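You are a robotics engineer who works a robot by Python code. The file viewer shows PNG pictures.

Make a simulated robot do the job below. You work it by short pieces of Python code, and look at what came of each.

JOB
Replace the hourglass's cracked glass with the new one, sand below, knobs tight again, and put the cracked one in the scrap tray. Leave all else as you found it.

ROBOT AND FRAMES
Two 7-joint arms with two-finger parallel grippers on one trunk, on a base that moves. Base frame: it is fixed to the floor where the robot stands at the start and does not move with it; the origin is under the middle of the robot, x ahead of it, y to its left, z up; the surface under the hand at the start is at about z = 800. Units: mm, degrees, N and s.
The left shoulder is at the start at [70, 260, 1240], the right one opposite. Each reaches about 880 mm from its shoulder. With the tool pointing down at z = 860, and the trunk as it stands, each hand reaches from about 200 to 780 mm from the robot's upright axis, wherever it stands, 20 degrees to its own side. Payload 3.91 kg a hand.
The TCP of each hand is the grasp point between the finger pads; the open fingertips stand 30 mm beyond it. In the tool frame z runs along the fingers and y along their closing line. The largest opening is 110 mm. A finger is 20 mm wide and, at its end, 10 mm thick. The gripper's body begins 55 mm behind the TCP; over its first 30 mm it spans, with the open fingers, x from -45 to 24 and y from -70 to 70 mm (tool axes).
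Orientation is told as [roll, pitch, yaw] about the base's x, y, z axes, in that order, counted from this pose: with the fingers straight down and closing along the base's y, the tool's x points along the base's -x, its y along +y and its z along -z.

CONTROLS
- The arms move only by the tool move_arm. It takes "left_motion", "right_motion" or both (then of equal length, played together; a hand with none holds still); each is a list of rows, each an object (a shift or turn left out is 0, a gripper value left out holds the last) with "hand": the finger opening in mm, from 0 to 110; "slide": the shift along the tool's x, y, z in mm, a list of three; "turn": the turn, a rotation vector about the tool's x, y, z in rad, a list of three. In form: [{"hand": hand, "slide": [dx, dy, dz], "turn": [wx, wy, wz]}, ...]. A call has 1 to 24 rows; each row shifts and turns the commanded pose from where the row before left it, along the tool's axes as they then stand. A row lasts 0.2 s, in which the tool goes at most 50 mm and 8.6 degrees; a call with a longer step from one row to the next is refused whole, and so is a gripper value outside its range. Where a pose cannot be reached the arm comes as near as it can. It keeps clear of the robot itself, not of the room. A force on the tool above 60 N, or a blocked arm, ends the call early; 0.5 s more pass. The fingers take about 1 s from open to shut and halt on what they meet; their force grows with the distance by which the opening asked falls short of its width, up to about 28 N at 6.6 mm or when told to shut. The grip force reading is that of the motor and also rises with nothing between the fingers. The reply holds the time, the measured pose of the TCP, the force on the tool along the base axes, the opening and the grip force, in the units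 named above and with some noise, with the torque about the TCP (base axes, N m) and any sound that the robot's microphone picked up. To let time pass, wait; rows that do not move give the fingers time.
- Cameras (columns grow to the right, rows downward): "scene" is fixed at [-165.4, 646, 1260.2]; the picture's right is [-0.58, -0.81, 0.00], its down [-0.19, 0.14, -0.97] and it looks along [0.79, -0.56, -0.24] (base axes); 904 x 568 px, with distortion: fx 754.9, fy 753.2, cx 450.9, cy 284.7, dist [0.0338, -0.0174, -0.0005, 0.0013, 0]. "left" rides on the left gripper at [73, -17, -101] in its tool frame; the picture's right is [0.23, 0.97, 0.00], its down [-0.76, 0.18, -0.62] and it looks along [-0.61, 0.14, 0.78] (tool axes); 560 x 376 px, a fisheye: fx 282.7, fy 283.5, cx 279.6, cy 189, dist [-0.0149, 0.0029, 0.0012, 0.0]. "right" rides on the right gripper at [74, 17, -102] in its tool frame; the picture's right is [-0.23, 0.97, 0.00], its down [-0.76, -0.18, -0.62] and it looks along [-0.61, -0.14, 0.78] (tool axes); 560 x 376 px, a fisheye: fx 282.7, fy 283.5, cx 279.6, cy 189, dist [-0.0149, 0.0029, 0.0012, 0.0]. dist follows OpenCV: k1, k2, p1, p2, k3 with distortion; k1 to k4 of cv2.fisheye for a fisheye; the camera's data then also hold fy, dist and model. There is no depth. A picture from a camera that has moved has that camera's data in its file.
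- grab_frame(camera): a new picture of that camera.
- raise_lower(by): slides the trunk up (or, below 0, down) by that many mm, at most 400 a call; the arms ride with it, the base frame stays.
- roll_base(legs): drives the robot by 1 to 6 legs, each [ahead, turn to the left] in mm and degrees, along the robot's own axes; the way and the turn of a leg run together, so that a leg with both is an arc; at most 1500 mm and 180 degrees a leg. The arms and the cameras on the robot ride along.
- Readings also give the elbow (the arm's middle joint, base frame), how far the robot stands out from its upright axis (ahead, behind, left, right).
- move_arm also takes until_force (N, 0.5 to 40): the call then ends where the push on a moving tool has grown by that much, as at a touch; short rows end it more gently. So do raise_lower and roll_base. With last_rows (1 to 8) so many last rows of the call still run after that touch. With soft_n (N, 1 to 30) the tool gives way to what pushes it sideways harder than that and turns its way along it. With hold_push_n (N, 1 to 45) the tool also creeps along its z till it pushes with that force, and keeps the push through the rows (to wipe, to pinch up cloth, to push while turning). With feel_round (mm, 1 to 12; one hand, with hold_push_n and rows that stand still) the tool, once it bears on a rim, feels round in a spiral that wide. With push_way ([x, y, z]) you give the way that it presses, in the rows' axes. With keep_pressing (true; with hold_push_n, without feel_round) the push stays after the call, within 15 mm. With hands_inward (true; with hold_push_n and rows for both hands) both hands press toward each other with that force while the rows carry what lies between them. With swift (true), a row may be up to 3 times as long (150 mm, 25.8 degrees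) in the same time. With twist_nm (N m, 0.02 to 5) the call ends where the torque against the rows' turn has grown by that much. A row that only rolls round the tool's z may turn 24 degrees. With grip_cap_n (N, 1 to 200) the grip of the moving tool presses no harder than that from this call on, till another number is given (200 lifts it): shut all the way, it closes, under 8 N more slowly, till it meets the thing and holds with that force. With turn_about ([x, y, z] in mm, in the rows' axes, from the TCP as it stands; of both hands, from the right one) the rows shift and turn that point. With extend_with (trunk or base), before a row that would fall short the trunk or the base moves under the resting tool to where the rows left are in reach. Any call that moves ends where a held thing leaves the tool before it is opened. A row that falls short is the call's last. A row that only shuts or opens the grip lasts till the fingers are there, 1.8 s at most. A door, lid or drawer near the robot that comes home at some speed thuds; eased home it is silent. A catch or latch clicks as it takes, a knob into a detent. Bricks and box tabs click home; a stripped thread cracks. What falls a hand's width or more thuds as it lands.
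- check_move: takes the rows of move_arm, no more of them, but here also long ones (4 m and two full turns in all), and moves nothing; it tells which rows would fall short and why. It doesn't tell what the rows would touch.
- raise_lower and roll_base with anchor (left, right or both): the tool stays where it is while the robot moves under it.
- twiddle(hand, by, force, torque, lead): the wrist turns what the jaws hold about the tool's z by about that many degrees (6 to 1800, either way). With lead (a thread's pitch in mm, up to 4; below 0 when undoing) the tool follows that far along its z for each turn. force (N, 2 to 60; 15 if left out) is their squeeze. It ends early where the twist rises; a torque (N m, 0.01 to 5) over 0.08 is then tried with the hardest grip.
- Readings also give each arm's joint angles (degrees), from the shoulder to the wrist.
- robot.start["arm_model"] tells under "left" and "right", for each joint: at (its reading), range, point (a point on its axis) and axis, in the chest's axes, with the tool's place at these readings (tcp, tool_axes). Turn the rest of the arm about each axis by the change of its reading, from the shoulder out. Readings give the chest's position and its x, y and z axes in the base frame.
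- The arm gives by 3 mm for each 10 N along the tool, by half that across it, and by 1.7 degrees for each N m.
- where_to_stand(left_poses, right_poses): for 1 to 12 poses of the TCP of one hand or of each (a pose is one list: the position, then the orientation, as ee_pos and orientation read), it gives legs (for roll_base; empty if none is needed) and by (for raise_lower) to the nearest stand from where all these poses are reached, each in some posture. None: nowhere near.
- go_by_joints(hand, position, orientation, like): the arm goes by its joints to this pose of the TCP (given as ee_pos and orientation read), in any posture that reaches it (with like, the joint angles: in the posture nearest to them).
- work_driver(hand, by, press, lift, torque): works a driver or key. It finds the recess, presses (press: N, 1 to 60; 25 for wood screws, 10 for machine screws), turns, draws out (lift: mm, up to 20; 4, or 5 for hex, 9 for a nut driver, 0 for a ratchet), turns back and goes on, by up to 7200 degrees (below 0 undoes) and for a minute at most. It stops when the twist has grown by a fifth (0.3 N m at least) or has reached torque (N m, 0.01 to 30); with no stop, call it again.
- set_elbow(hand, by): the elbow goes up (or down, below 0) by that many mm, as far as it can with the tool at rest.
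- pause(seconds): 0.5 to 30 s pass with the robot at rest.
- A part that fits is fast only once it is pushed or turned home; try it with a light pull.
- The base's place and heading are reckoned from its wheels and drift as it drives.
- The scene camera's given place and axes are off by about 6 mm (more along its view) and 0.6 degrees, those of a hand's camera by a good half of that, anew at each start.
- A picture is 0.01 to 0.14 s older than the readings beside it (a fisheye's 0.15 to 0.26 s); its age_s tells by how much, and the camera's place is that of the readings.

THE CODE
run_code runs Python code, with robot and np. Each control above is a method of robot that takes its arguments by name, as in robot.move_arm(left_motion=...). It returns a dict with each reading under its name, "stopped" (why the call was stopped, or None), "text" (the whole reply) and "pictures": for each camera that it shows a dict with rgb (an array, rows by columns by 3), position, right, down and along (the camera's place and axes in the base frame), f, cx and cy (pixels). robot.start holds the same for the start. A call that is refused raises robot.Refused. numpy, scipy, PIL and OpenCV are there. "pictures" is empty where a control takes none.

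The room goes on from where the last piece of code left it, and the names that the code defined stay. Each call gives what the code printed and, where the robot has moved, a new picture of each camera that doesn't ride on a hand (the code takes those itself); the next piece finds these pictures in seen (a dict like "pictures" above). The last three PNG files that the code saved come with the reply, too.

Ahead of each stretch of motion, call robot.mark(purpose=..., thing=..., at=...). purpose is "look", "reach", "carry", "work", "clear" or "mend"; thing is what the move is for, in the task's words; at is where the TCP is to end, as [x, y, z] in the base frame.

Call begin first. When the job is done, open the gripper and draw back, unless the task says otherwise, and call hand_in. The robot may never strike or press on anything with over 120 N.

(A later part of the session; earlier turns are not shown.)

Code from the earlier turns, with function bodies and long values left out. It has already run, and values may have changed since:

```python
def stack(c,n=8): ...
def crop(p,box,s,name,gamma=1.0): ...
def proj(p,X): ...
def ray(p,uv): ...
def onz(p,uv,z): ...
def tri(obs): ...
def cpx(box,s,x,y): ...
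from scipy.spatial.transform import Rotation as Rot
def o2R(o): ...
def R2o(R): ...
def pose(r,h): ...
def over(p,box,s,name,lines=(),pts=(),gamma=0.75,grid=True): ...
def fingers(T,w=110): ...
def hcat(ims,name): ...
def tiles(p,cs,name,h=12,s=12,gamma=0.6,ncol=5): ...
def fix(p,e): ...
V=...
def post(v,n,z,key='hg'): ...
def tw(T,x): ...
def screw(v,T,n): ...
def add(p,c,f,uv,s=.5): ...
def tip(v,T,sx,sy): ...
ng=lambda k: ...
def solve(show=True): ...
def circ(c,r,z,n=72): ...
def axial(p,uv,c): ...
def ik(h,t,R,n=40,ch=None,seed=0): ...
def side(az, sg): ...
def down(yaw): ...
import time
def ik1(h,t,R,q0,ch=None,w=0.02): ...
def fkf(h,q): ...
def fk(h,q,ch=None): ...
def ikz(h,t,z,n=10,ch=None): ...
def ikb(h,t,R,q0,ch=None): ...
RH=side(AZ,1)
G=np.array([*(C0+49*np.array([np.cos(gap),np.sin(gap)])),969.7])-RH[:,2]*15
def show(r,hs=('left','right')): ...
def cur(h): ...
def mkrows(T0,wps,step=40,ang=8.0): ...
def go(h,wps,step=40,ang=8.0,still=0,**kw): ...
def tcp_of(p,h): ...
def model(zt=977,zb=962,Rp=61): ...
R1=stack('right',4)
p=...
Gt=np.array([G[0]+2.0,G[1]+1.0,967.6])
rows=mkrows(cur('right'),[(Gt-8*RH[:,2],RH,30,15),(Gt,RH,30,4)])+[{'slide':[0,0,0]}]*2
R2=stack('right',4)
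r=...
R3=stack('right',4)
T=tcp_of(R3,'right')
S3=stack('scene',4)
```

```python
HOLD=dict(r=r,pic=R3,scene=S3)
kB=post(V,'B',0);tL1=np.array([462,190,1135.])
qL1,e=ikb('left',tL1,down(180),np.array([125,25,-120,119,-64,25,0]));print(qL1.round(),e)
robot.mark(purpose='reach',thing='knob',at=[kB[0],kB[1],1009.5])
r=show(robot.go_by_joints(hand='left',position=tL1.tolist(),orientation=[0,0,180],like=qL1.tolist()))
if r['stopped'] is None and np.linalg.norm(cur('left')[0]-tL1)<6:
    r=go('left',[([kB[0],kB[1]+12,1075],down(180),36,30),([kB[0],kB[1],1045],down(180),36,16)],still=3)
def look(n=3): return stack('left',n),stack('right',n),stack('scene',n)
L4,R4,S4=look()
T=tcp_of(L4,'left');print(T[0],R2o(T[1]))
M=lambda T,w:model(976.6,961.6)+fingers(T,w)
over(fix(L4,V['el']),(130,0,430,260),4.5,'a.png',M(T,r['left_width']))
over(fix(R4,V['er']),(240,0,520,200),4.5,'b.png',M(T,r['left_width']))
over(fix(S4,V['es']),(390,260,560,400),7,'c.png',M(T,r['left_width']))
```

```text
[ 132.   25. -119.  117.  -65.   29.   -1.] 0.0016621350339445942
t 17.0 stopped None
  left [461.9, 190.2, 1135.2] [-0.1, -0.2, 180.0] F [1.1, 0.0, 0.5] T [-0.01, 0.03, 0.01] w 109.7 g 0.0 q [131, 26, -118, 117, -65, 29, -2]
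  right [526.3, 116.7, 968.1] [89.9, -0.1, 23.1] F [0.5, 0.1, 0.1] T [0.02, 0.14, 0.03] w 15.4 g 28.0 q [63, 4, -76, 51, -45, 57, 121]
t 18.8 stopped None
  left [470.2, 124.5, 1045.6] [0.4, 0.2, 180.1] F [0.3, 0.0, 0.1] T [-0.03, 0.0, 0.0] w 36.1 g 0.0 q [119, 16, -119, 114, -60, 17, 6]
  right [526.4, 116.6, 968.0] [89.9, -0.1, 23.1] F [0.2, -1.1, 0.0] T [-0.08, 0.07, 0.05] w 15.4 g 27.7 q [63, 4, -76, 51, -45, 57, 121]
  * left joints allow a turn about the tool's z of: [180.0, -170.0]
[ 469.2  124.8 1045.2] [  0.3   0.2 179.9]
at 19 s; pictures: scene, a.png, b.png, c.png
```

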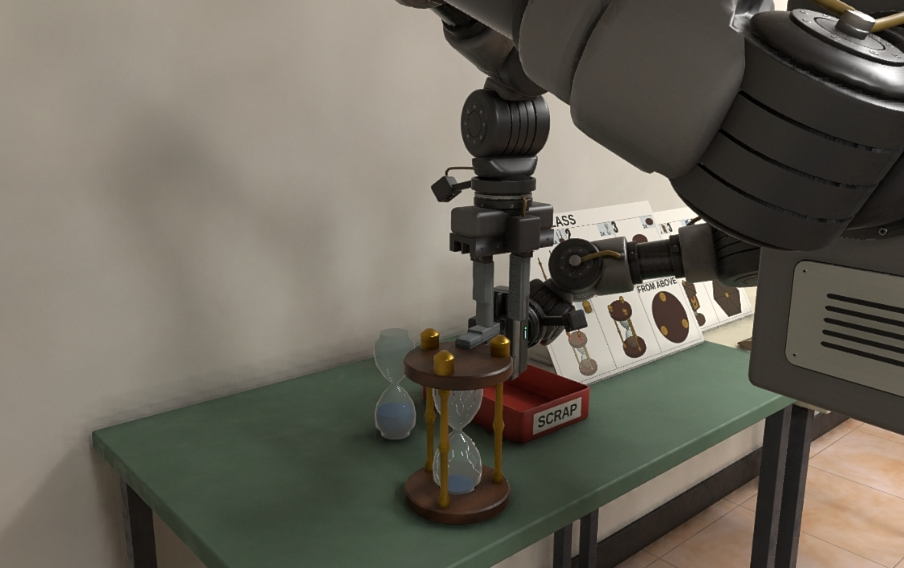

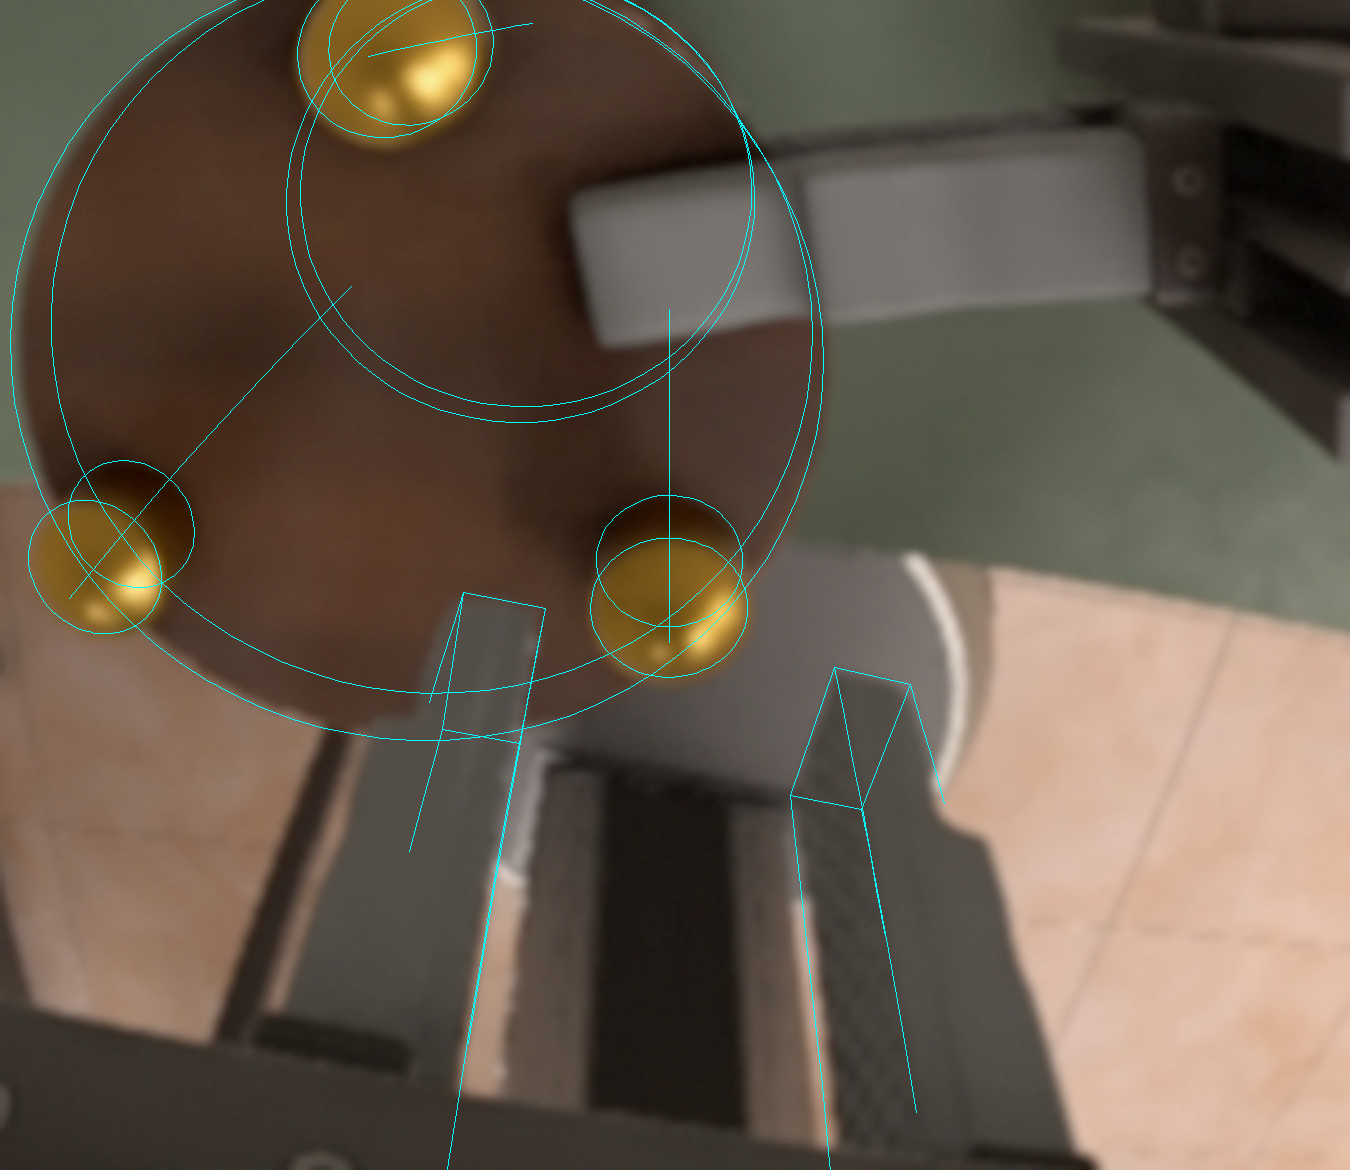

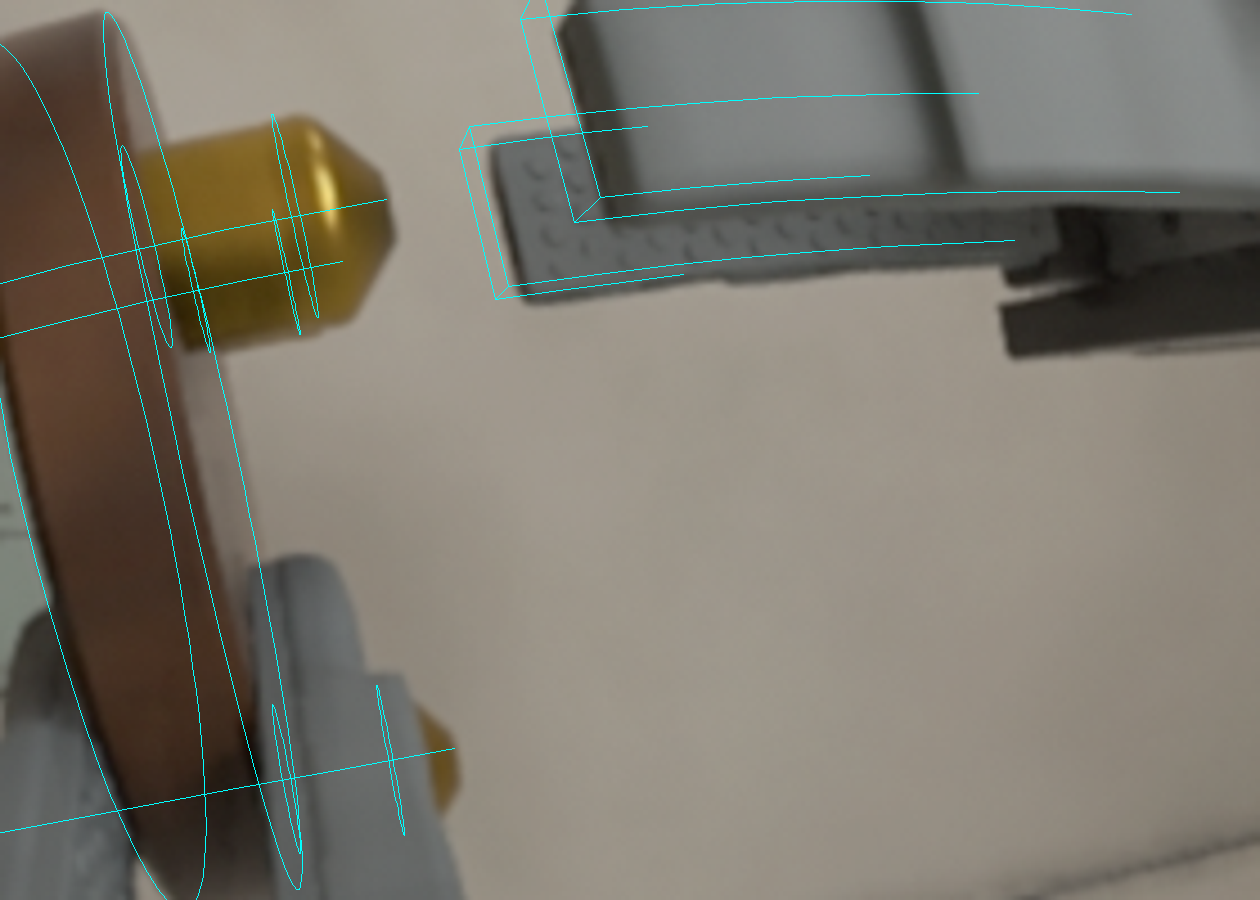

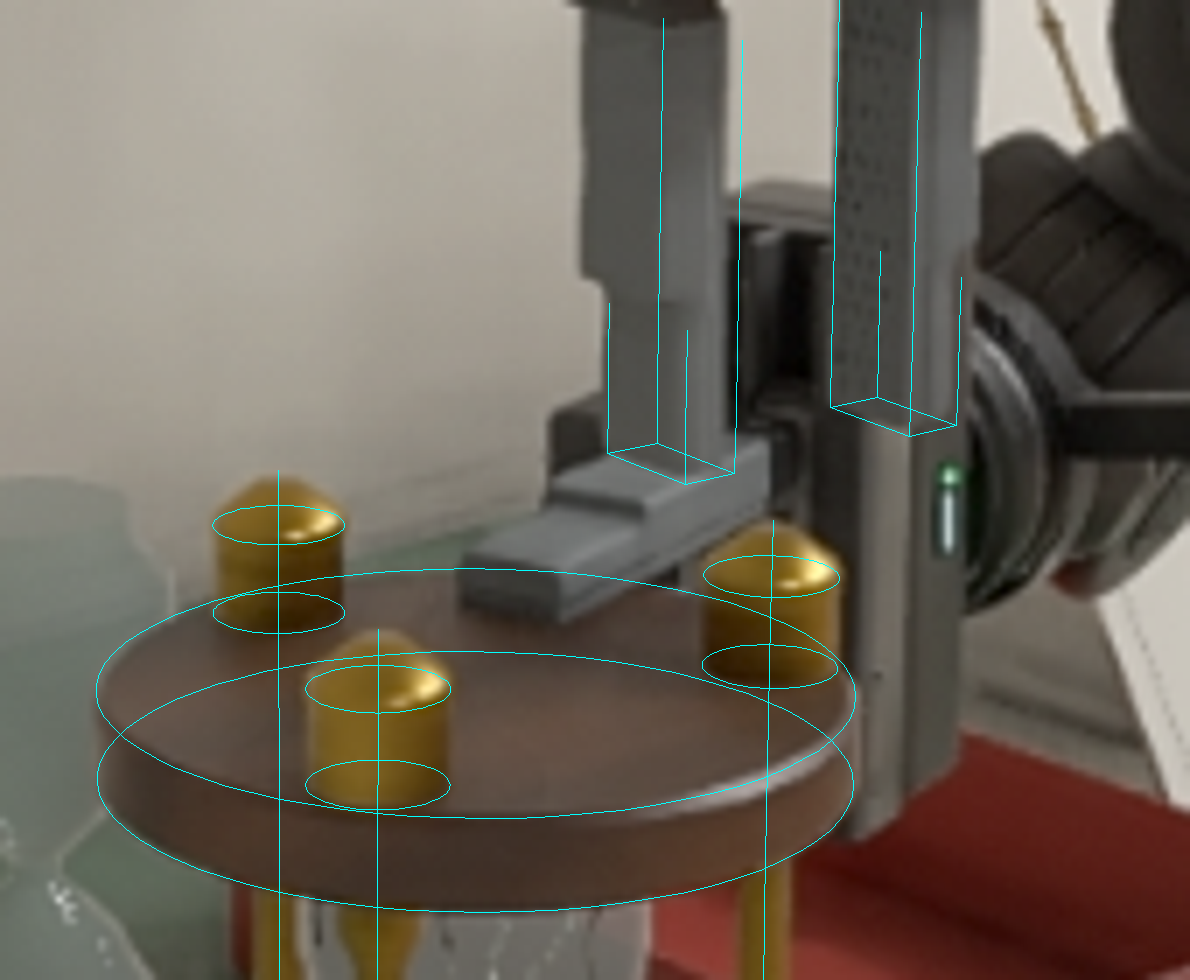

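```python
t,R=cur('left');KB=t+[0.3,0.4,-37.2]
robot.mark(purpose='reach',thing='knob',at=KB.tolist())
rows=mkrows((t,R),[(KB+[0,0,8],down(180),32,16),(KB,down(180),30,4)])+[{'slide':[0,0,0]},{'hand':0},{'slide':[0,0,0]},{'slide':[0,0,0]},{'slide':[0,0,0]}]
r=show(robot.move_arm(left_motion=rows))
L5,R5,S5=look()
T=tcp_of(L5,'left');print(T[0],R2o(T[1]))
over(fix(L5,V['el']),(180,40,380,240),5,'a.png',M(T,r['left_width']))
over(fix(R5,V['er']),(240,0,440,120),6,'b.png',M(T,r['left_width']))
```

```text
t 21.1 stopped None
  left [471.4, 124.4, 1007.4] [-0.3, 0.0, 180.0] F [-0.1, -5.7, 0.4] T [-0.05, 0.03, -0.08] w 21.4 g 28.0 q [114, 15, -120, 113, -60, 13, 5]
  right [525.9, 116.9, 968.3] [89.9, 0.0, 23.0] F [0.5, 2.2, -0.4] T [0.0, 0.09, -0.13] w 15.4 g 28.3 q [62, 4, -76, 52, -45, 56, 121]
  * left joints allow a turn about the tool's z of: [180.0, -170.0]
[ 470.8  123.5 1008.4] [ -0.2   0.  179.9]
at 21 s; pictures: scene, a.png, b.png
```

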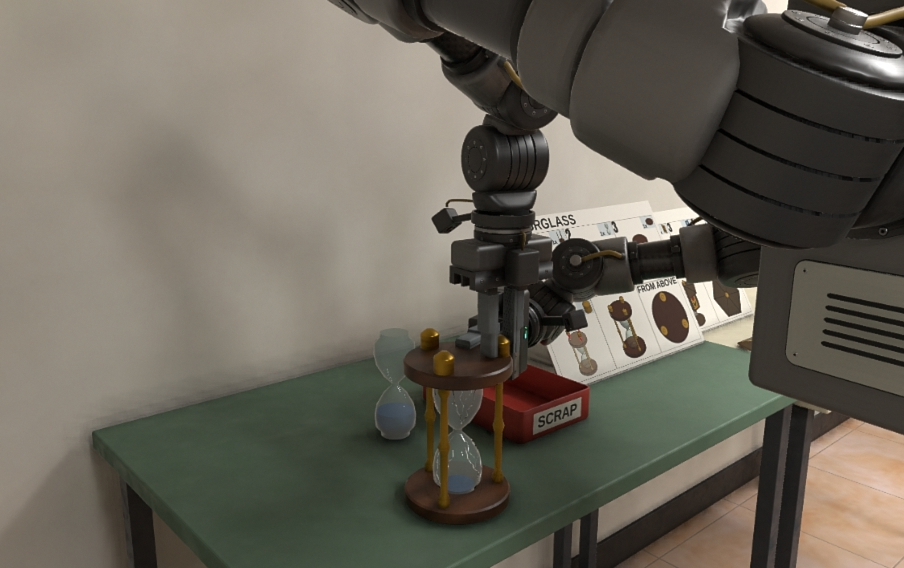

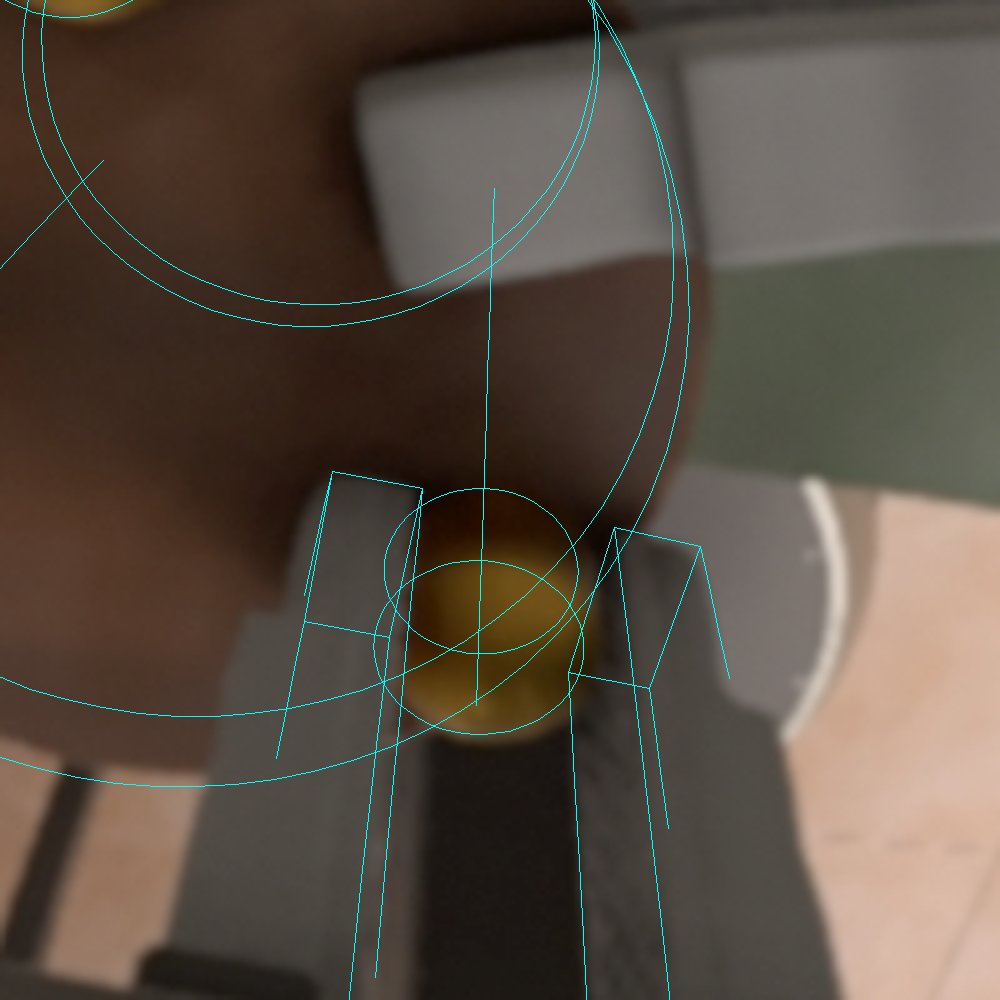

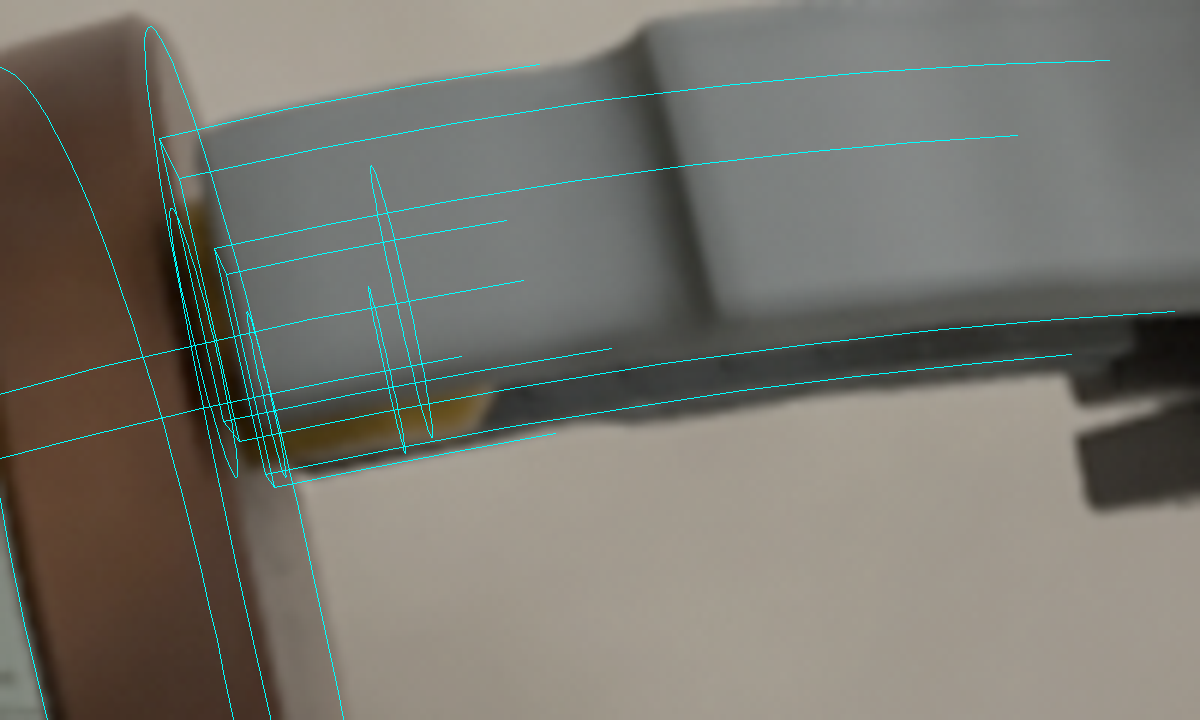

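```python
robot.mark(purpose='work',thing='knob',at=KB.tolist())
Z={'slide':[0,0,0]}
def rel(h,d,turn=0,hand=None):
    row={'slide':(cur(h)[1].T@np.array(d,float)).tolist(),'turn':[0,0,float(np.radians(turn))]}
    if hand is not None: row['hand']=hand
    return row
r=show(robot.move_arm(left_motion=[rel('left',[-0.5,-1.2,0],-3),Z,Z,Z]))
r=show(robot.move_arm(left_motion=[rel('left',[0,0,0],-6),Z,Z,Z]))
```

```text
t 22.0 stopped None
  left [471.4, 124.2, 1007.3] [-0.3, 0.0, -177.2] F [1.7, -2.1, 0.3] T [-0.01, -0.01, -0.02] w 21.4 g 28.0 q [115, 14, -121, 113, -59, 14, 8]
  right [525.9, 116.7, 968.2] [89.9, 0.0, 23.0] F [-1.6, 0.7, 1.9] T [0.04, 0.12, -0.16] w 15.4 g 27.8 q [62, 4, -76, 52, -45, 56, 121]
  * left joints allow a turn about the tool's z of: [180.0, -160.0]
t 22.9 stopped None
  left [471.4, 124.0, 1007.2] [-0.3, 0.0, -171.1] F [1.7, -1.2, 3.0] T [0.02, 0.04, -0.04] w 21.4 g 27.7 q [115, 14, -120, 113, -60, 13, 14]
  right [525.9, 116.5, 968.1] [89.9, -0.2, 23.1] F [0.2, 1.0, 1.3] T [0.06, 0.12, -0.1] w 15.4 g 28.0 q [62, 4, -76, 52, -45, 56, 121]
  * left joints allow a turn about the tool's z of: [190.0, -160.0]
at 23 s; pictures: scene
```

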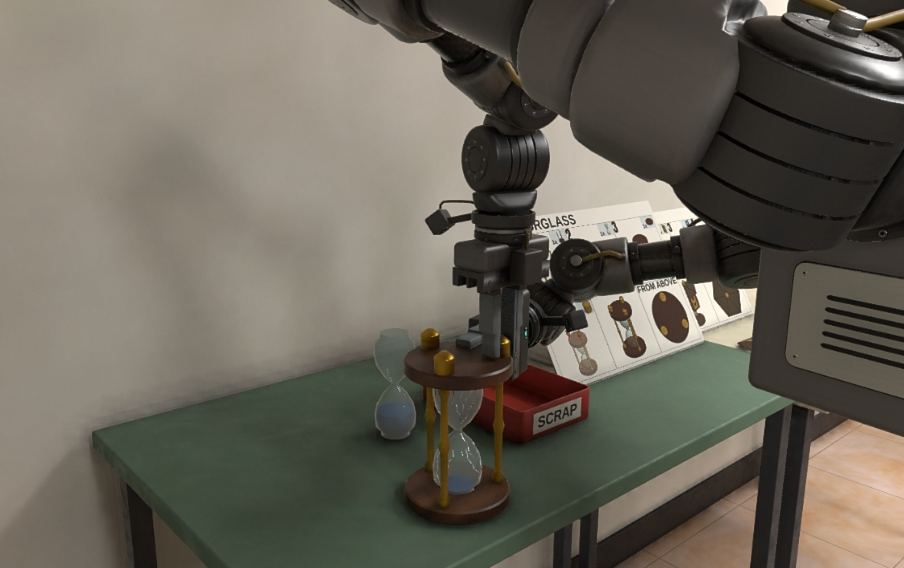

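```python
r=show(robot.twiddle(hand='left',by=-360,force=15,lead=-1.5))
L6,R6,S6=look()
T=tcp_of(L6,'left');print(T[0],R2o(T[1]))
over(fix(L6,V['el']),(180,40,380,240),5,'a.png',M(T,r['left_width']))
over(fix(R6,V['er']),(240,0,440,120),6,'b.png',[])
```

```text
t 54.9 stopped None
  left [471.6, 123.7, 1008.9] [-0.5, -0.1, -171.3] F [-0.9, 0.1, -0.2] T [0.01, -0.03, -0.01] w 34.7 g 0.0 q [107, 17, -108, 111, -73, 11, 12]
  right [526.0, 116.5, 968.0] [89.9, 0.0, 23.2] F [-0.6, -1.0, 1.6] T [-0.19, -0.05, 0.14] w 15.4 g 28.0 q [63, 4, -76, 51, -45, 56, 121]
  * fingers rolled: -360.0
  * strokes: 4
[ 471.4  122.6 1008.5] [  -0.4    0.1 -171.3]
at 55 s; pictures: scene, a.png, b.png
```

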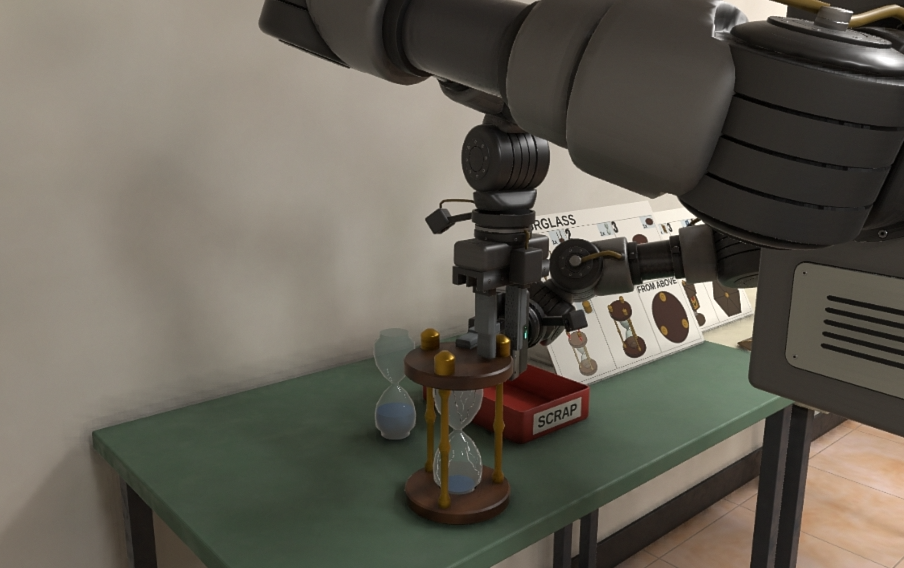

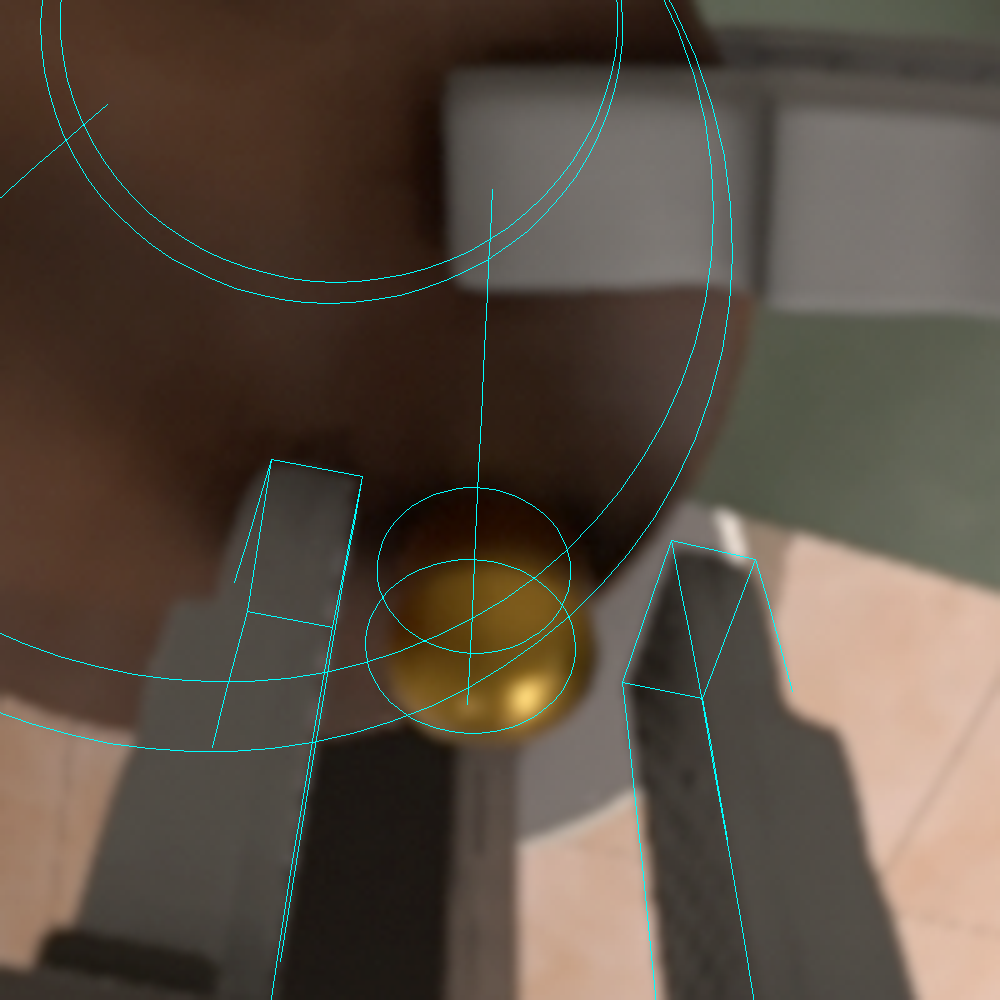

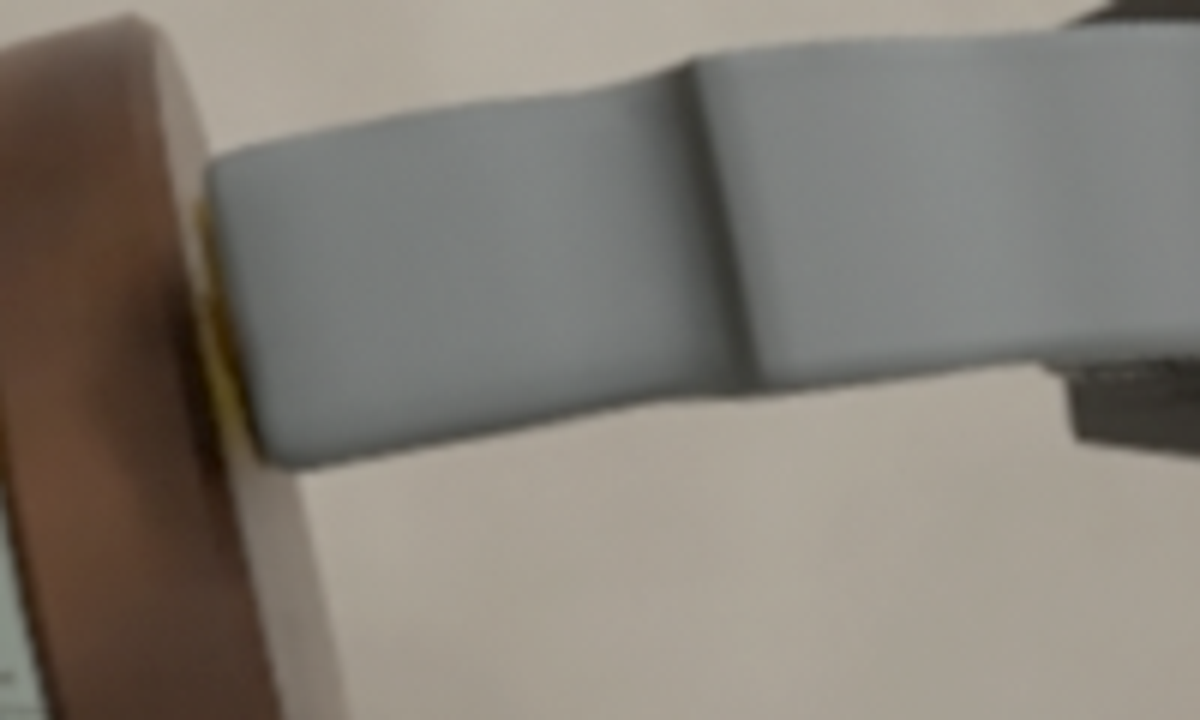

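```python
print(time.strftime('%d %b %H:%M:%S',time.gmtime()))
r=show(robot.twiddle(hand='left',by=-1080,force=15,lead=-2.0))
L7,R7,S7=look()
T=tcp_of(L7,'left');print(T[0],R2o(T[1]))
over(fix(L7,V['el']),(180,40,380,240),5,'a.png',[])
over(fix(R7,V['er']),(240,0,440,120),6,'b.png',[])
over(fix(S7,V['es']),(390,260,560,400),7,'c.png',[])
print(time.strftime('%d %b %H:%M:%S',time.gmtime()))
```

```text
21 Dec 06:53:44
t 111.8 stopped it has come off its thread and is still held
  left [473.9, 123.5, 1018.3] [0.1, 1.0, -31.1] F [-0.9, 0.3, -1.1] T [-0.01, 0.0, 0.01] w 21.4 g 13.1 q [105, 18, -103, 110, -78, 11, 151]
  right [526.1, 116.5, 968.0] [89.9, 0.0, 23.3] F [-0.7, 0.2, 0.5] T [-0.12, 0.02, -0.05] w 15.4 g 28.3 q [63, 4, -77, 51, -45, 57, 121]
  * fingers rolled: -860.0
  * strokes: 6
  * stopped: it has come off its thread and is still held
[ 473.1  122.6 1018.2] [  0.1   0.9 -31.1]
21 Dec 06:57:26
at 112 s; pictures: scene, a.png, b.png, c.png
```

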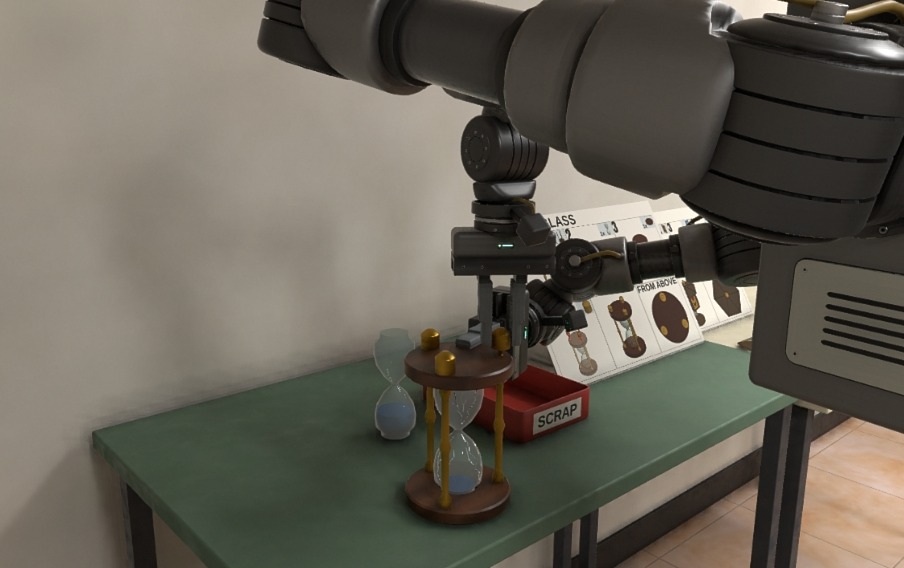

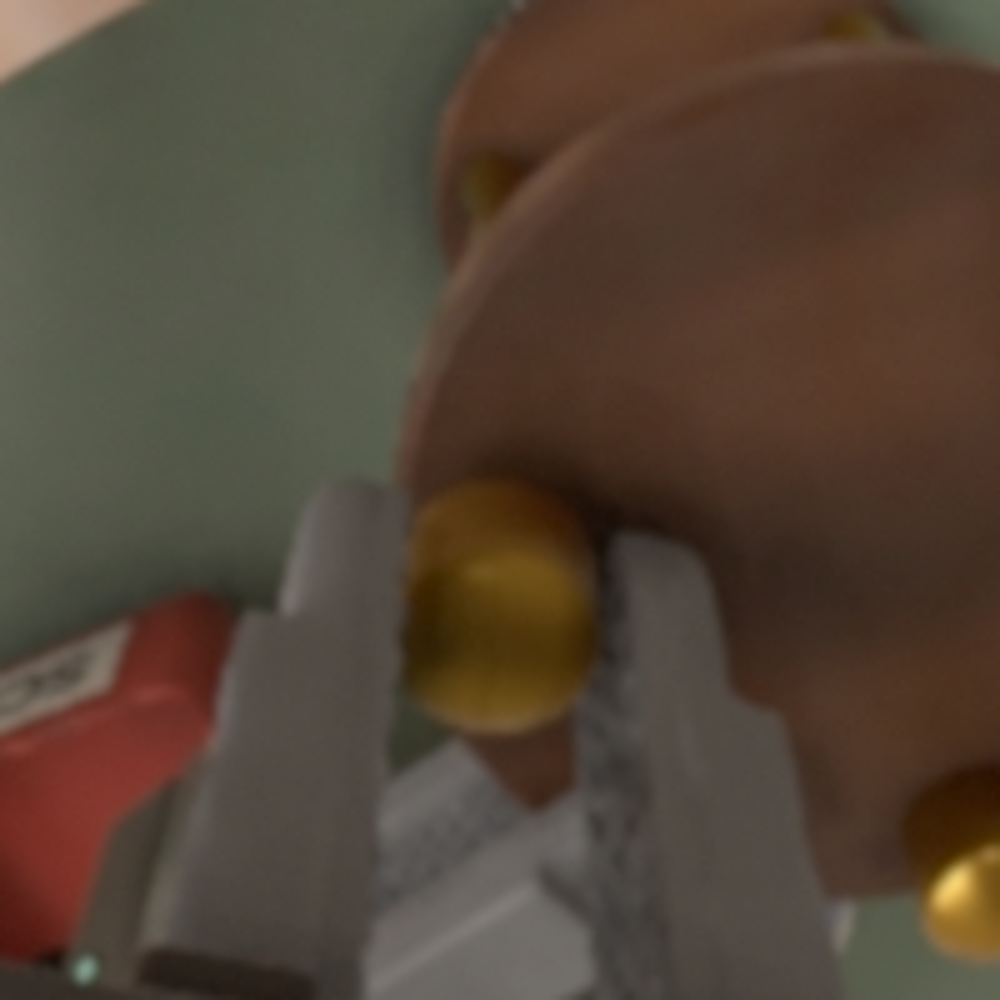

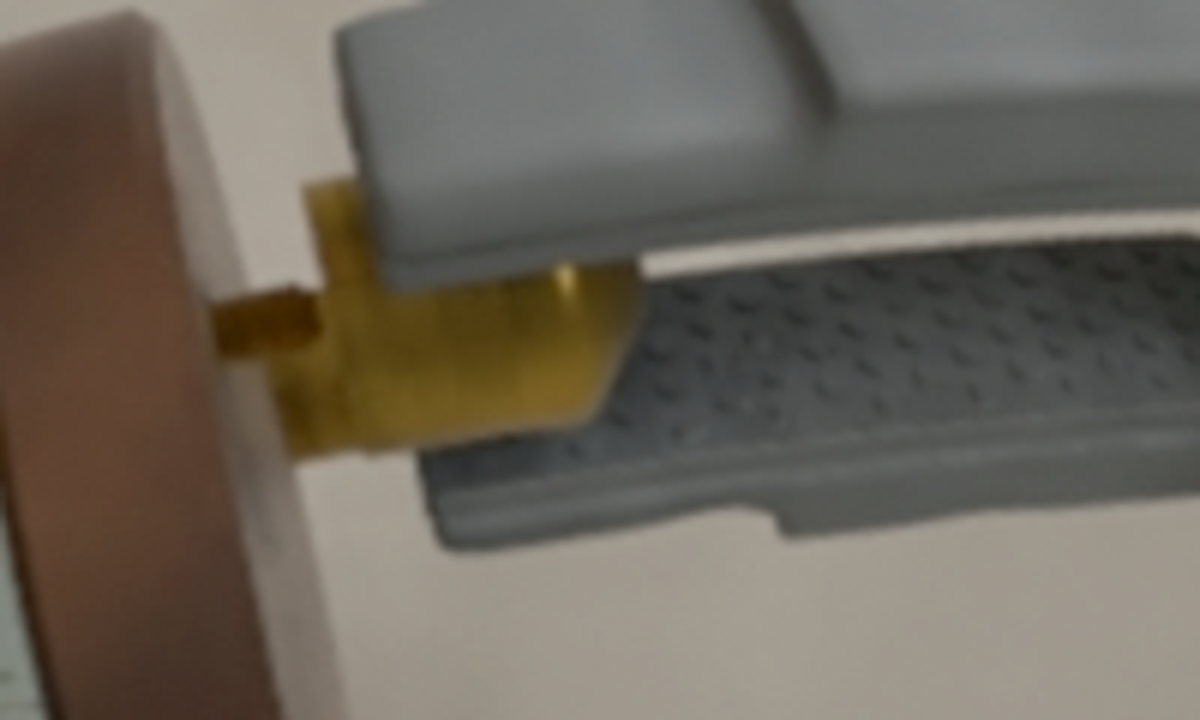

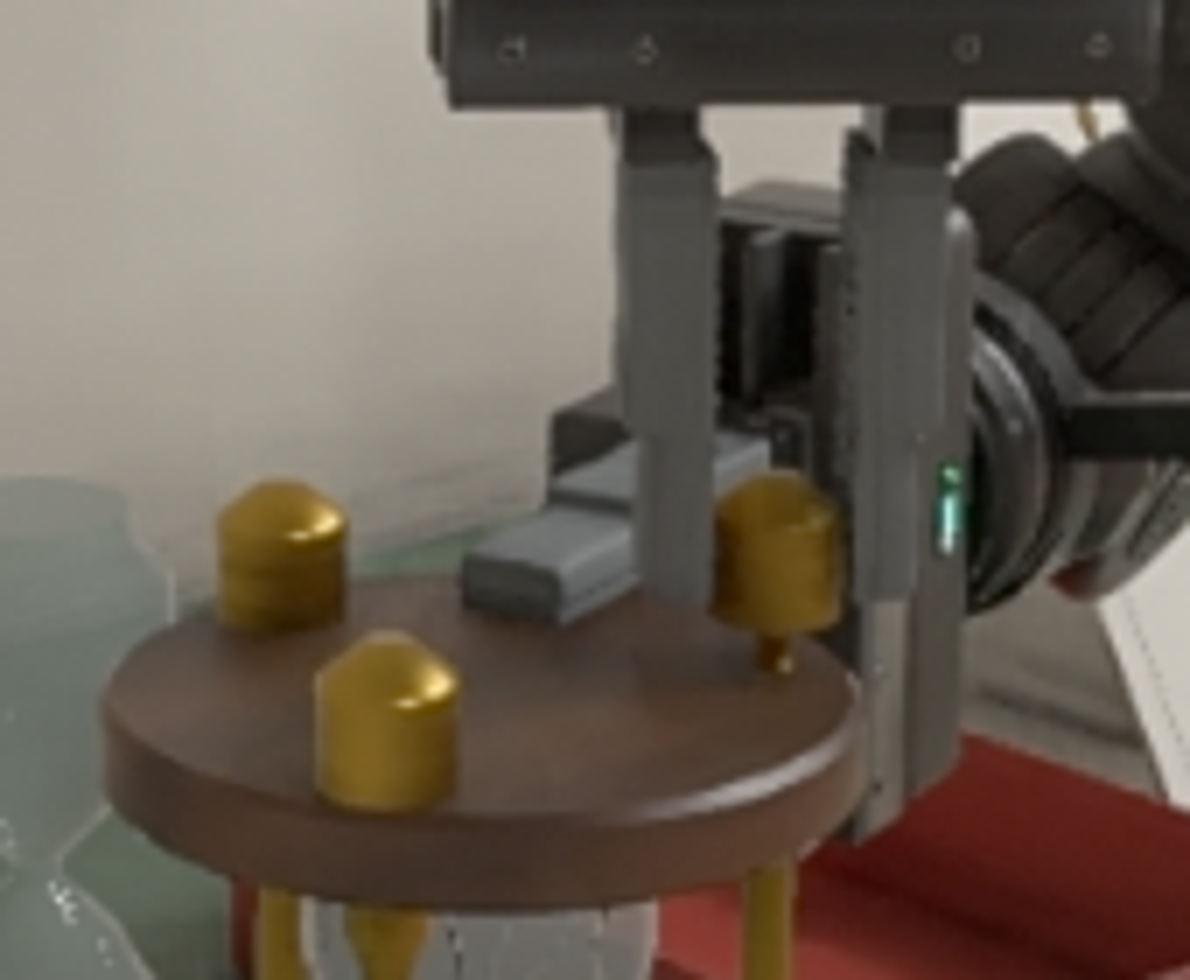

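```python
OFF={'B':dict(T=cur('left'),L=L7,R=R7,S=S7)}
PK={'B':np.array([560,325.]),'A':np.array([510,325.]),'C':np.array([460,325.])}
def spline(T0,pts,R1=None,step=35,ang=8.0,hand=None,r0=0.0,r1=1.0,ease=True,blend=25):
    """flowing path through corner points (rounded), turning to R1 between fractions r0..r1"""
    t0,Ra=T0;Pn=[np.array(t0,float)]+[np.array(p,float) for p in pts];dense=[Pn[0]]
    for i in range(1,len(Pn)-1):
        a,b,c=Pn[i-1],Pn[i],Pn[i+1];bl=blend[i-1] if hasattr(blend,'__len__') else blend
        d1=min(bl,np.linalg.norm(b-a)*(.5 if i>1 else .9));d2=min(bl,np.linalg.norm(c-b)*(.5 if i<len(Pn)-2 else .9))
        p0=b+(a-b)/np.linalg.norm(a-b)*d1;p2=b+(c-b)/np.linalg.norm(c-b)*d2
        for s in np.linspace(0,1,12):dense.append((1-s)**2*p0+2*s*(1-s)*b+s*s*p2)
    dense.append(Pn[-1]);dense=np.array(dense);s=np.r_[0,np.cumsum(np.linalg.norm(np.diff(dense,axis=0),axis=1))];Lh=s[-1]
    rv=np.zeros(3) if R1 is None else (np.array(R1,float) if np.ndim(R1)==1 else Rot.from_matrix(Ra.T@R1).as_rotvec())
    for n in range(2,200):
        u=np.linspace(0,1,n+1)
        if ease: u=0.35*u+0.65*(1-np.cos(np.pi*u))/2
        X=np.stack([np.interp(u*Lh,s,dense[:,k]) for k in range(3)],1)
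        f=np.clip((np.linspace(0,1,n+1)-r0)/(r1-r0),0,1)
        if np.linalg.norm(np.diff(X,axis=0),axis=1).max()<=step and np.degrees(np.diff(f).max()*np.linalg.norm(rv))<=ang:break
    rows=[];R=Ra
    for i in range(n):
        w=rv*(f[i+1]-f[i]);row={'slide':(R.T@(X[i+1]-X[i])).tolist(),'turn':w.tolist()}
        if hand is not None:row['hand']=float(hand(u[i+1]) if callable(hand) else hand)
        rows.append(row);R=R@Rot.from_rotvec(w).as_matrix()
    return rows
def play(h,rows,**kw):
    for i in range(0,len(rows),24):
        r=robot.move_arm(**{h+'_motion':rows[i:i+24]},**kw)
        if r['stopped']:break
    return show(r)
t,R=cur('left');pk=PK['B']
rows=spline((t,R),[[t[0],t[1],1062],[pk[0],pk[1],1062],[pk[0],pk[1],846]],down(-90),step=45,r0=.15,r1=.7,blend=[25,70])
print(len(rows),robot.check_move(left_motion=rows)['text'])
```

```text
14 every row is in reach
at 112 s; pictures: scene
```

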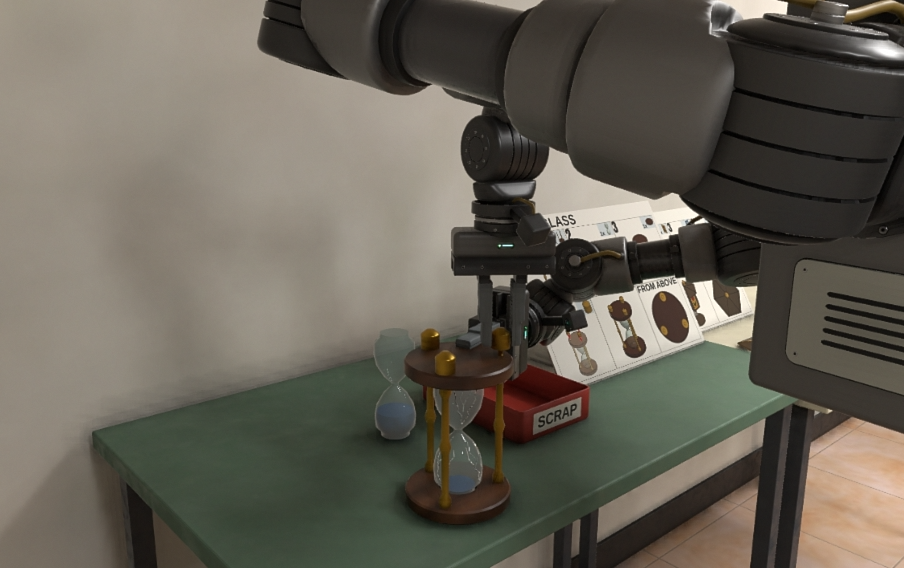

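```python
robot.mark(purpose='carry',thing='knob',at=[pk[0],pk[1],834])
r=play('left',rows)
if not r['stopped']:
    r=show(robot.move_arm(left_motion=[{'slide':[0,0,3.]}]*2+[{'slide':[0,0,1.5]}]*8,until_force=2.5),['left'])
L8,R8,S8=look()
over(fix(L8,V['el']),(180,40,380,240),4,'a.png',[])
over(fix(R8,V['er']),(100,0,440,220),4,'b.png',[])
over(fix(S8,V['es']),(200,400,380,568),6,'c.png',[])
```

```text
t 115.1 stopped None
  left [558.0, 324.4, 847.4] [0.0, 0.2, -89.6] F [0.7, 0.7, -0.7] T [-0.03, -0.01, 0.03] w 21.5 g 26.8 q [93, 33, -126, 85, -56, 6, 53]
  right [526.1, 116.5, 968.0] [89.9, 0.0, 23.2] F [-0.7, -1.4, 0.4] T [0.16, 0.1, 0.21] w 15.4 g 28.0 q [63, 4, -76, 51, -45, 56, 121]
  * left joints allow a turn about the tool's z of: [230.0, -130.0]
t 117.3 stopped stopped in row 8 (left hand): the force on the tool changed by as much as was asked; the commanded pose now lies on the row's line, as far along as the tool got
  left [558.5, 324.5, 833.9] [0.0, 0.1, -89.6] F [-0.4, 0.7, 1.5] T [-0.01, 0.0, -0.05] w 21.5 g 27.2 q [92, 33, -126, 84, -55, 5, 52]
  * left joints allow a turn about the tool's z of: [230.0, -130.0]
  * stopped in row 8 (left hand): the force on the tool changed by as much as was asked; the commanded pose now lies on the row's line, as far along as the tool got
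at 117 s; pictures: scene, a.png, b.png, c.png
```

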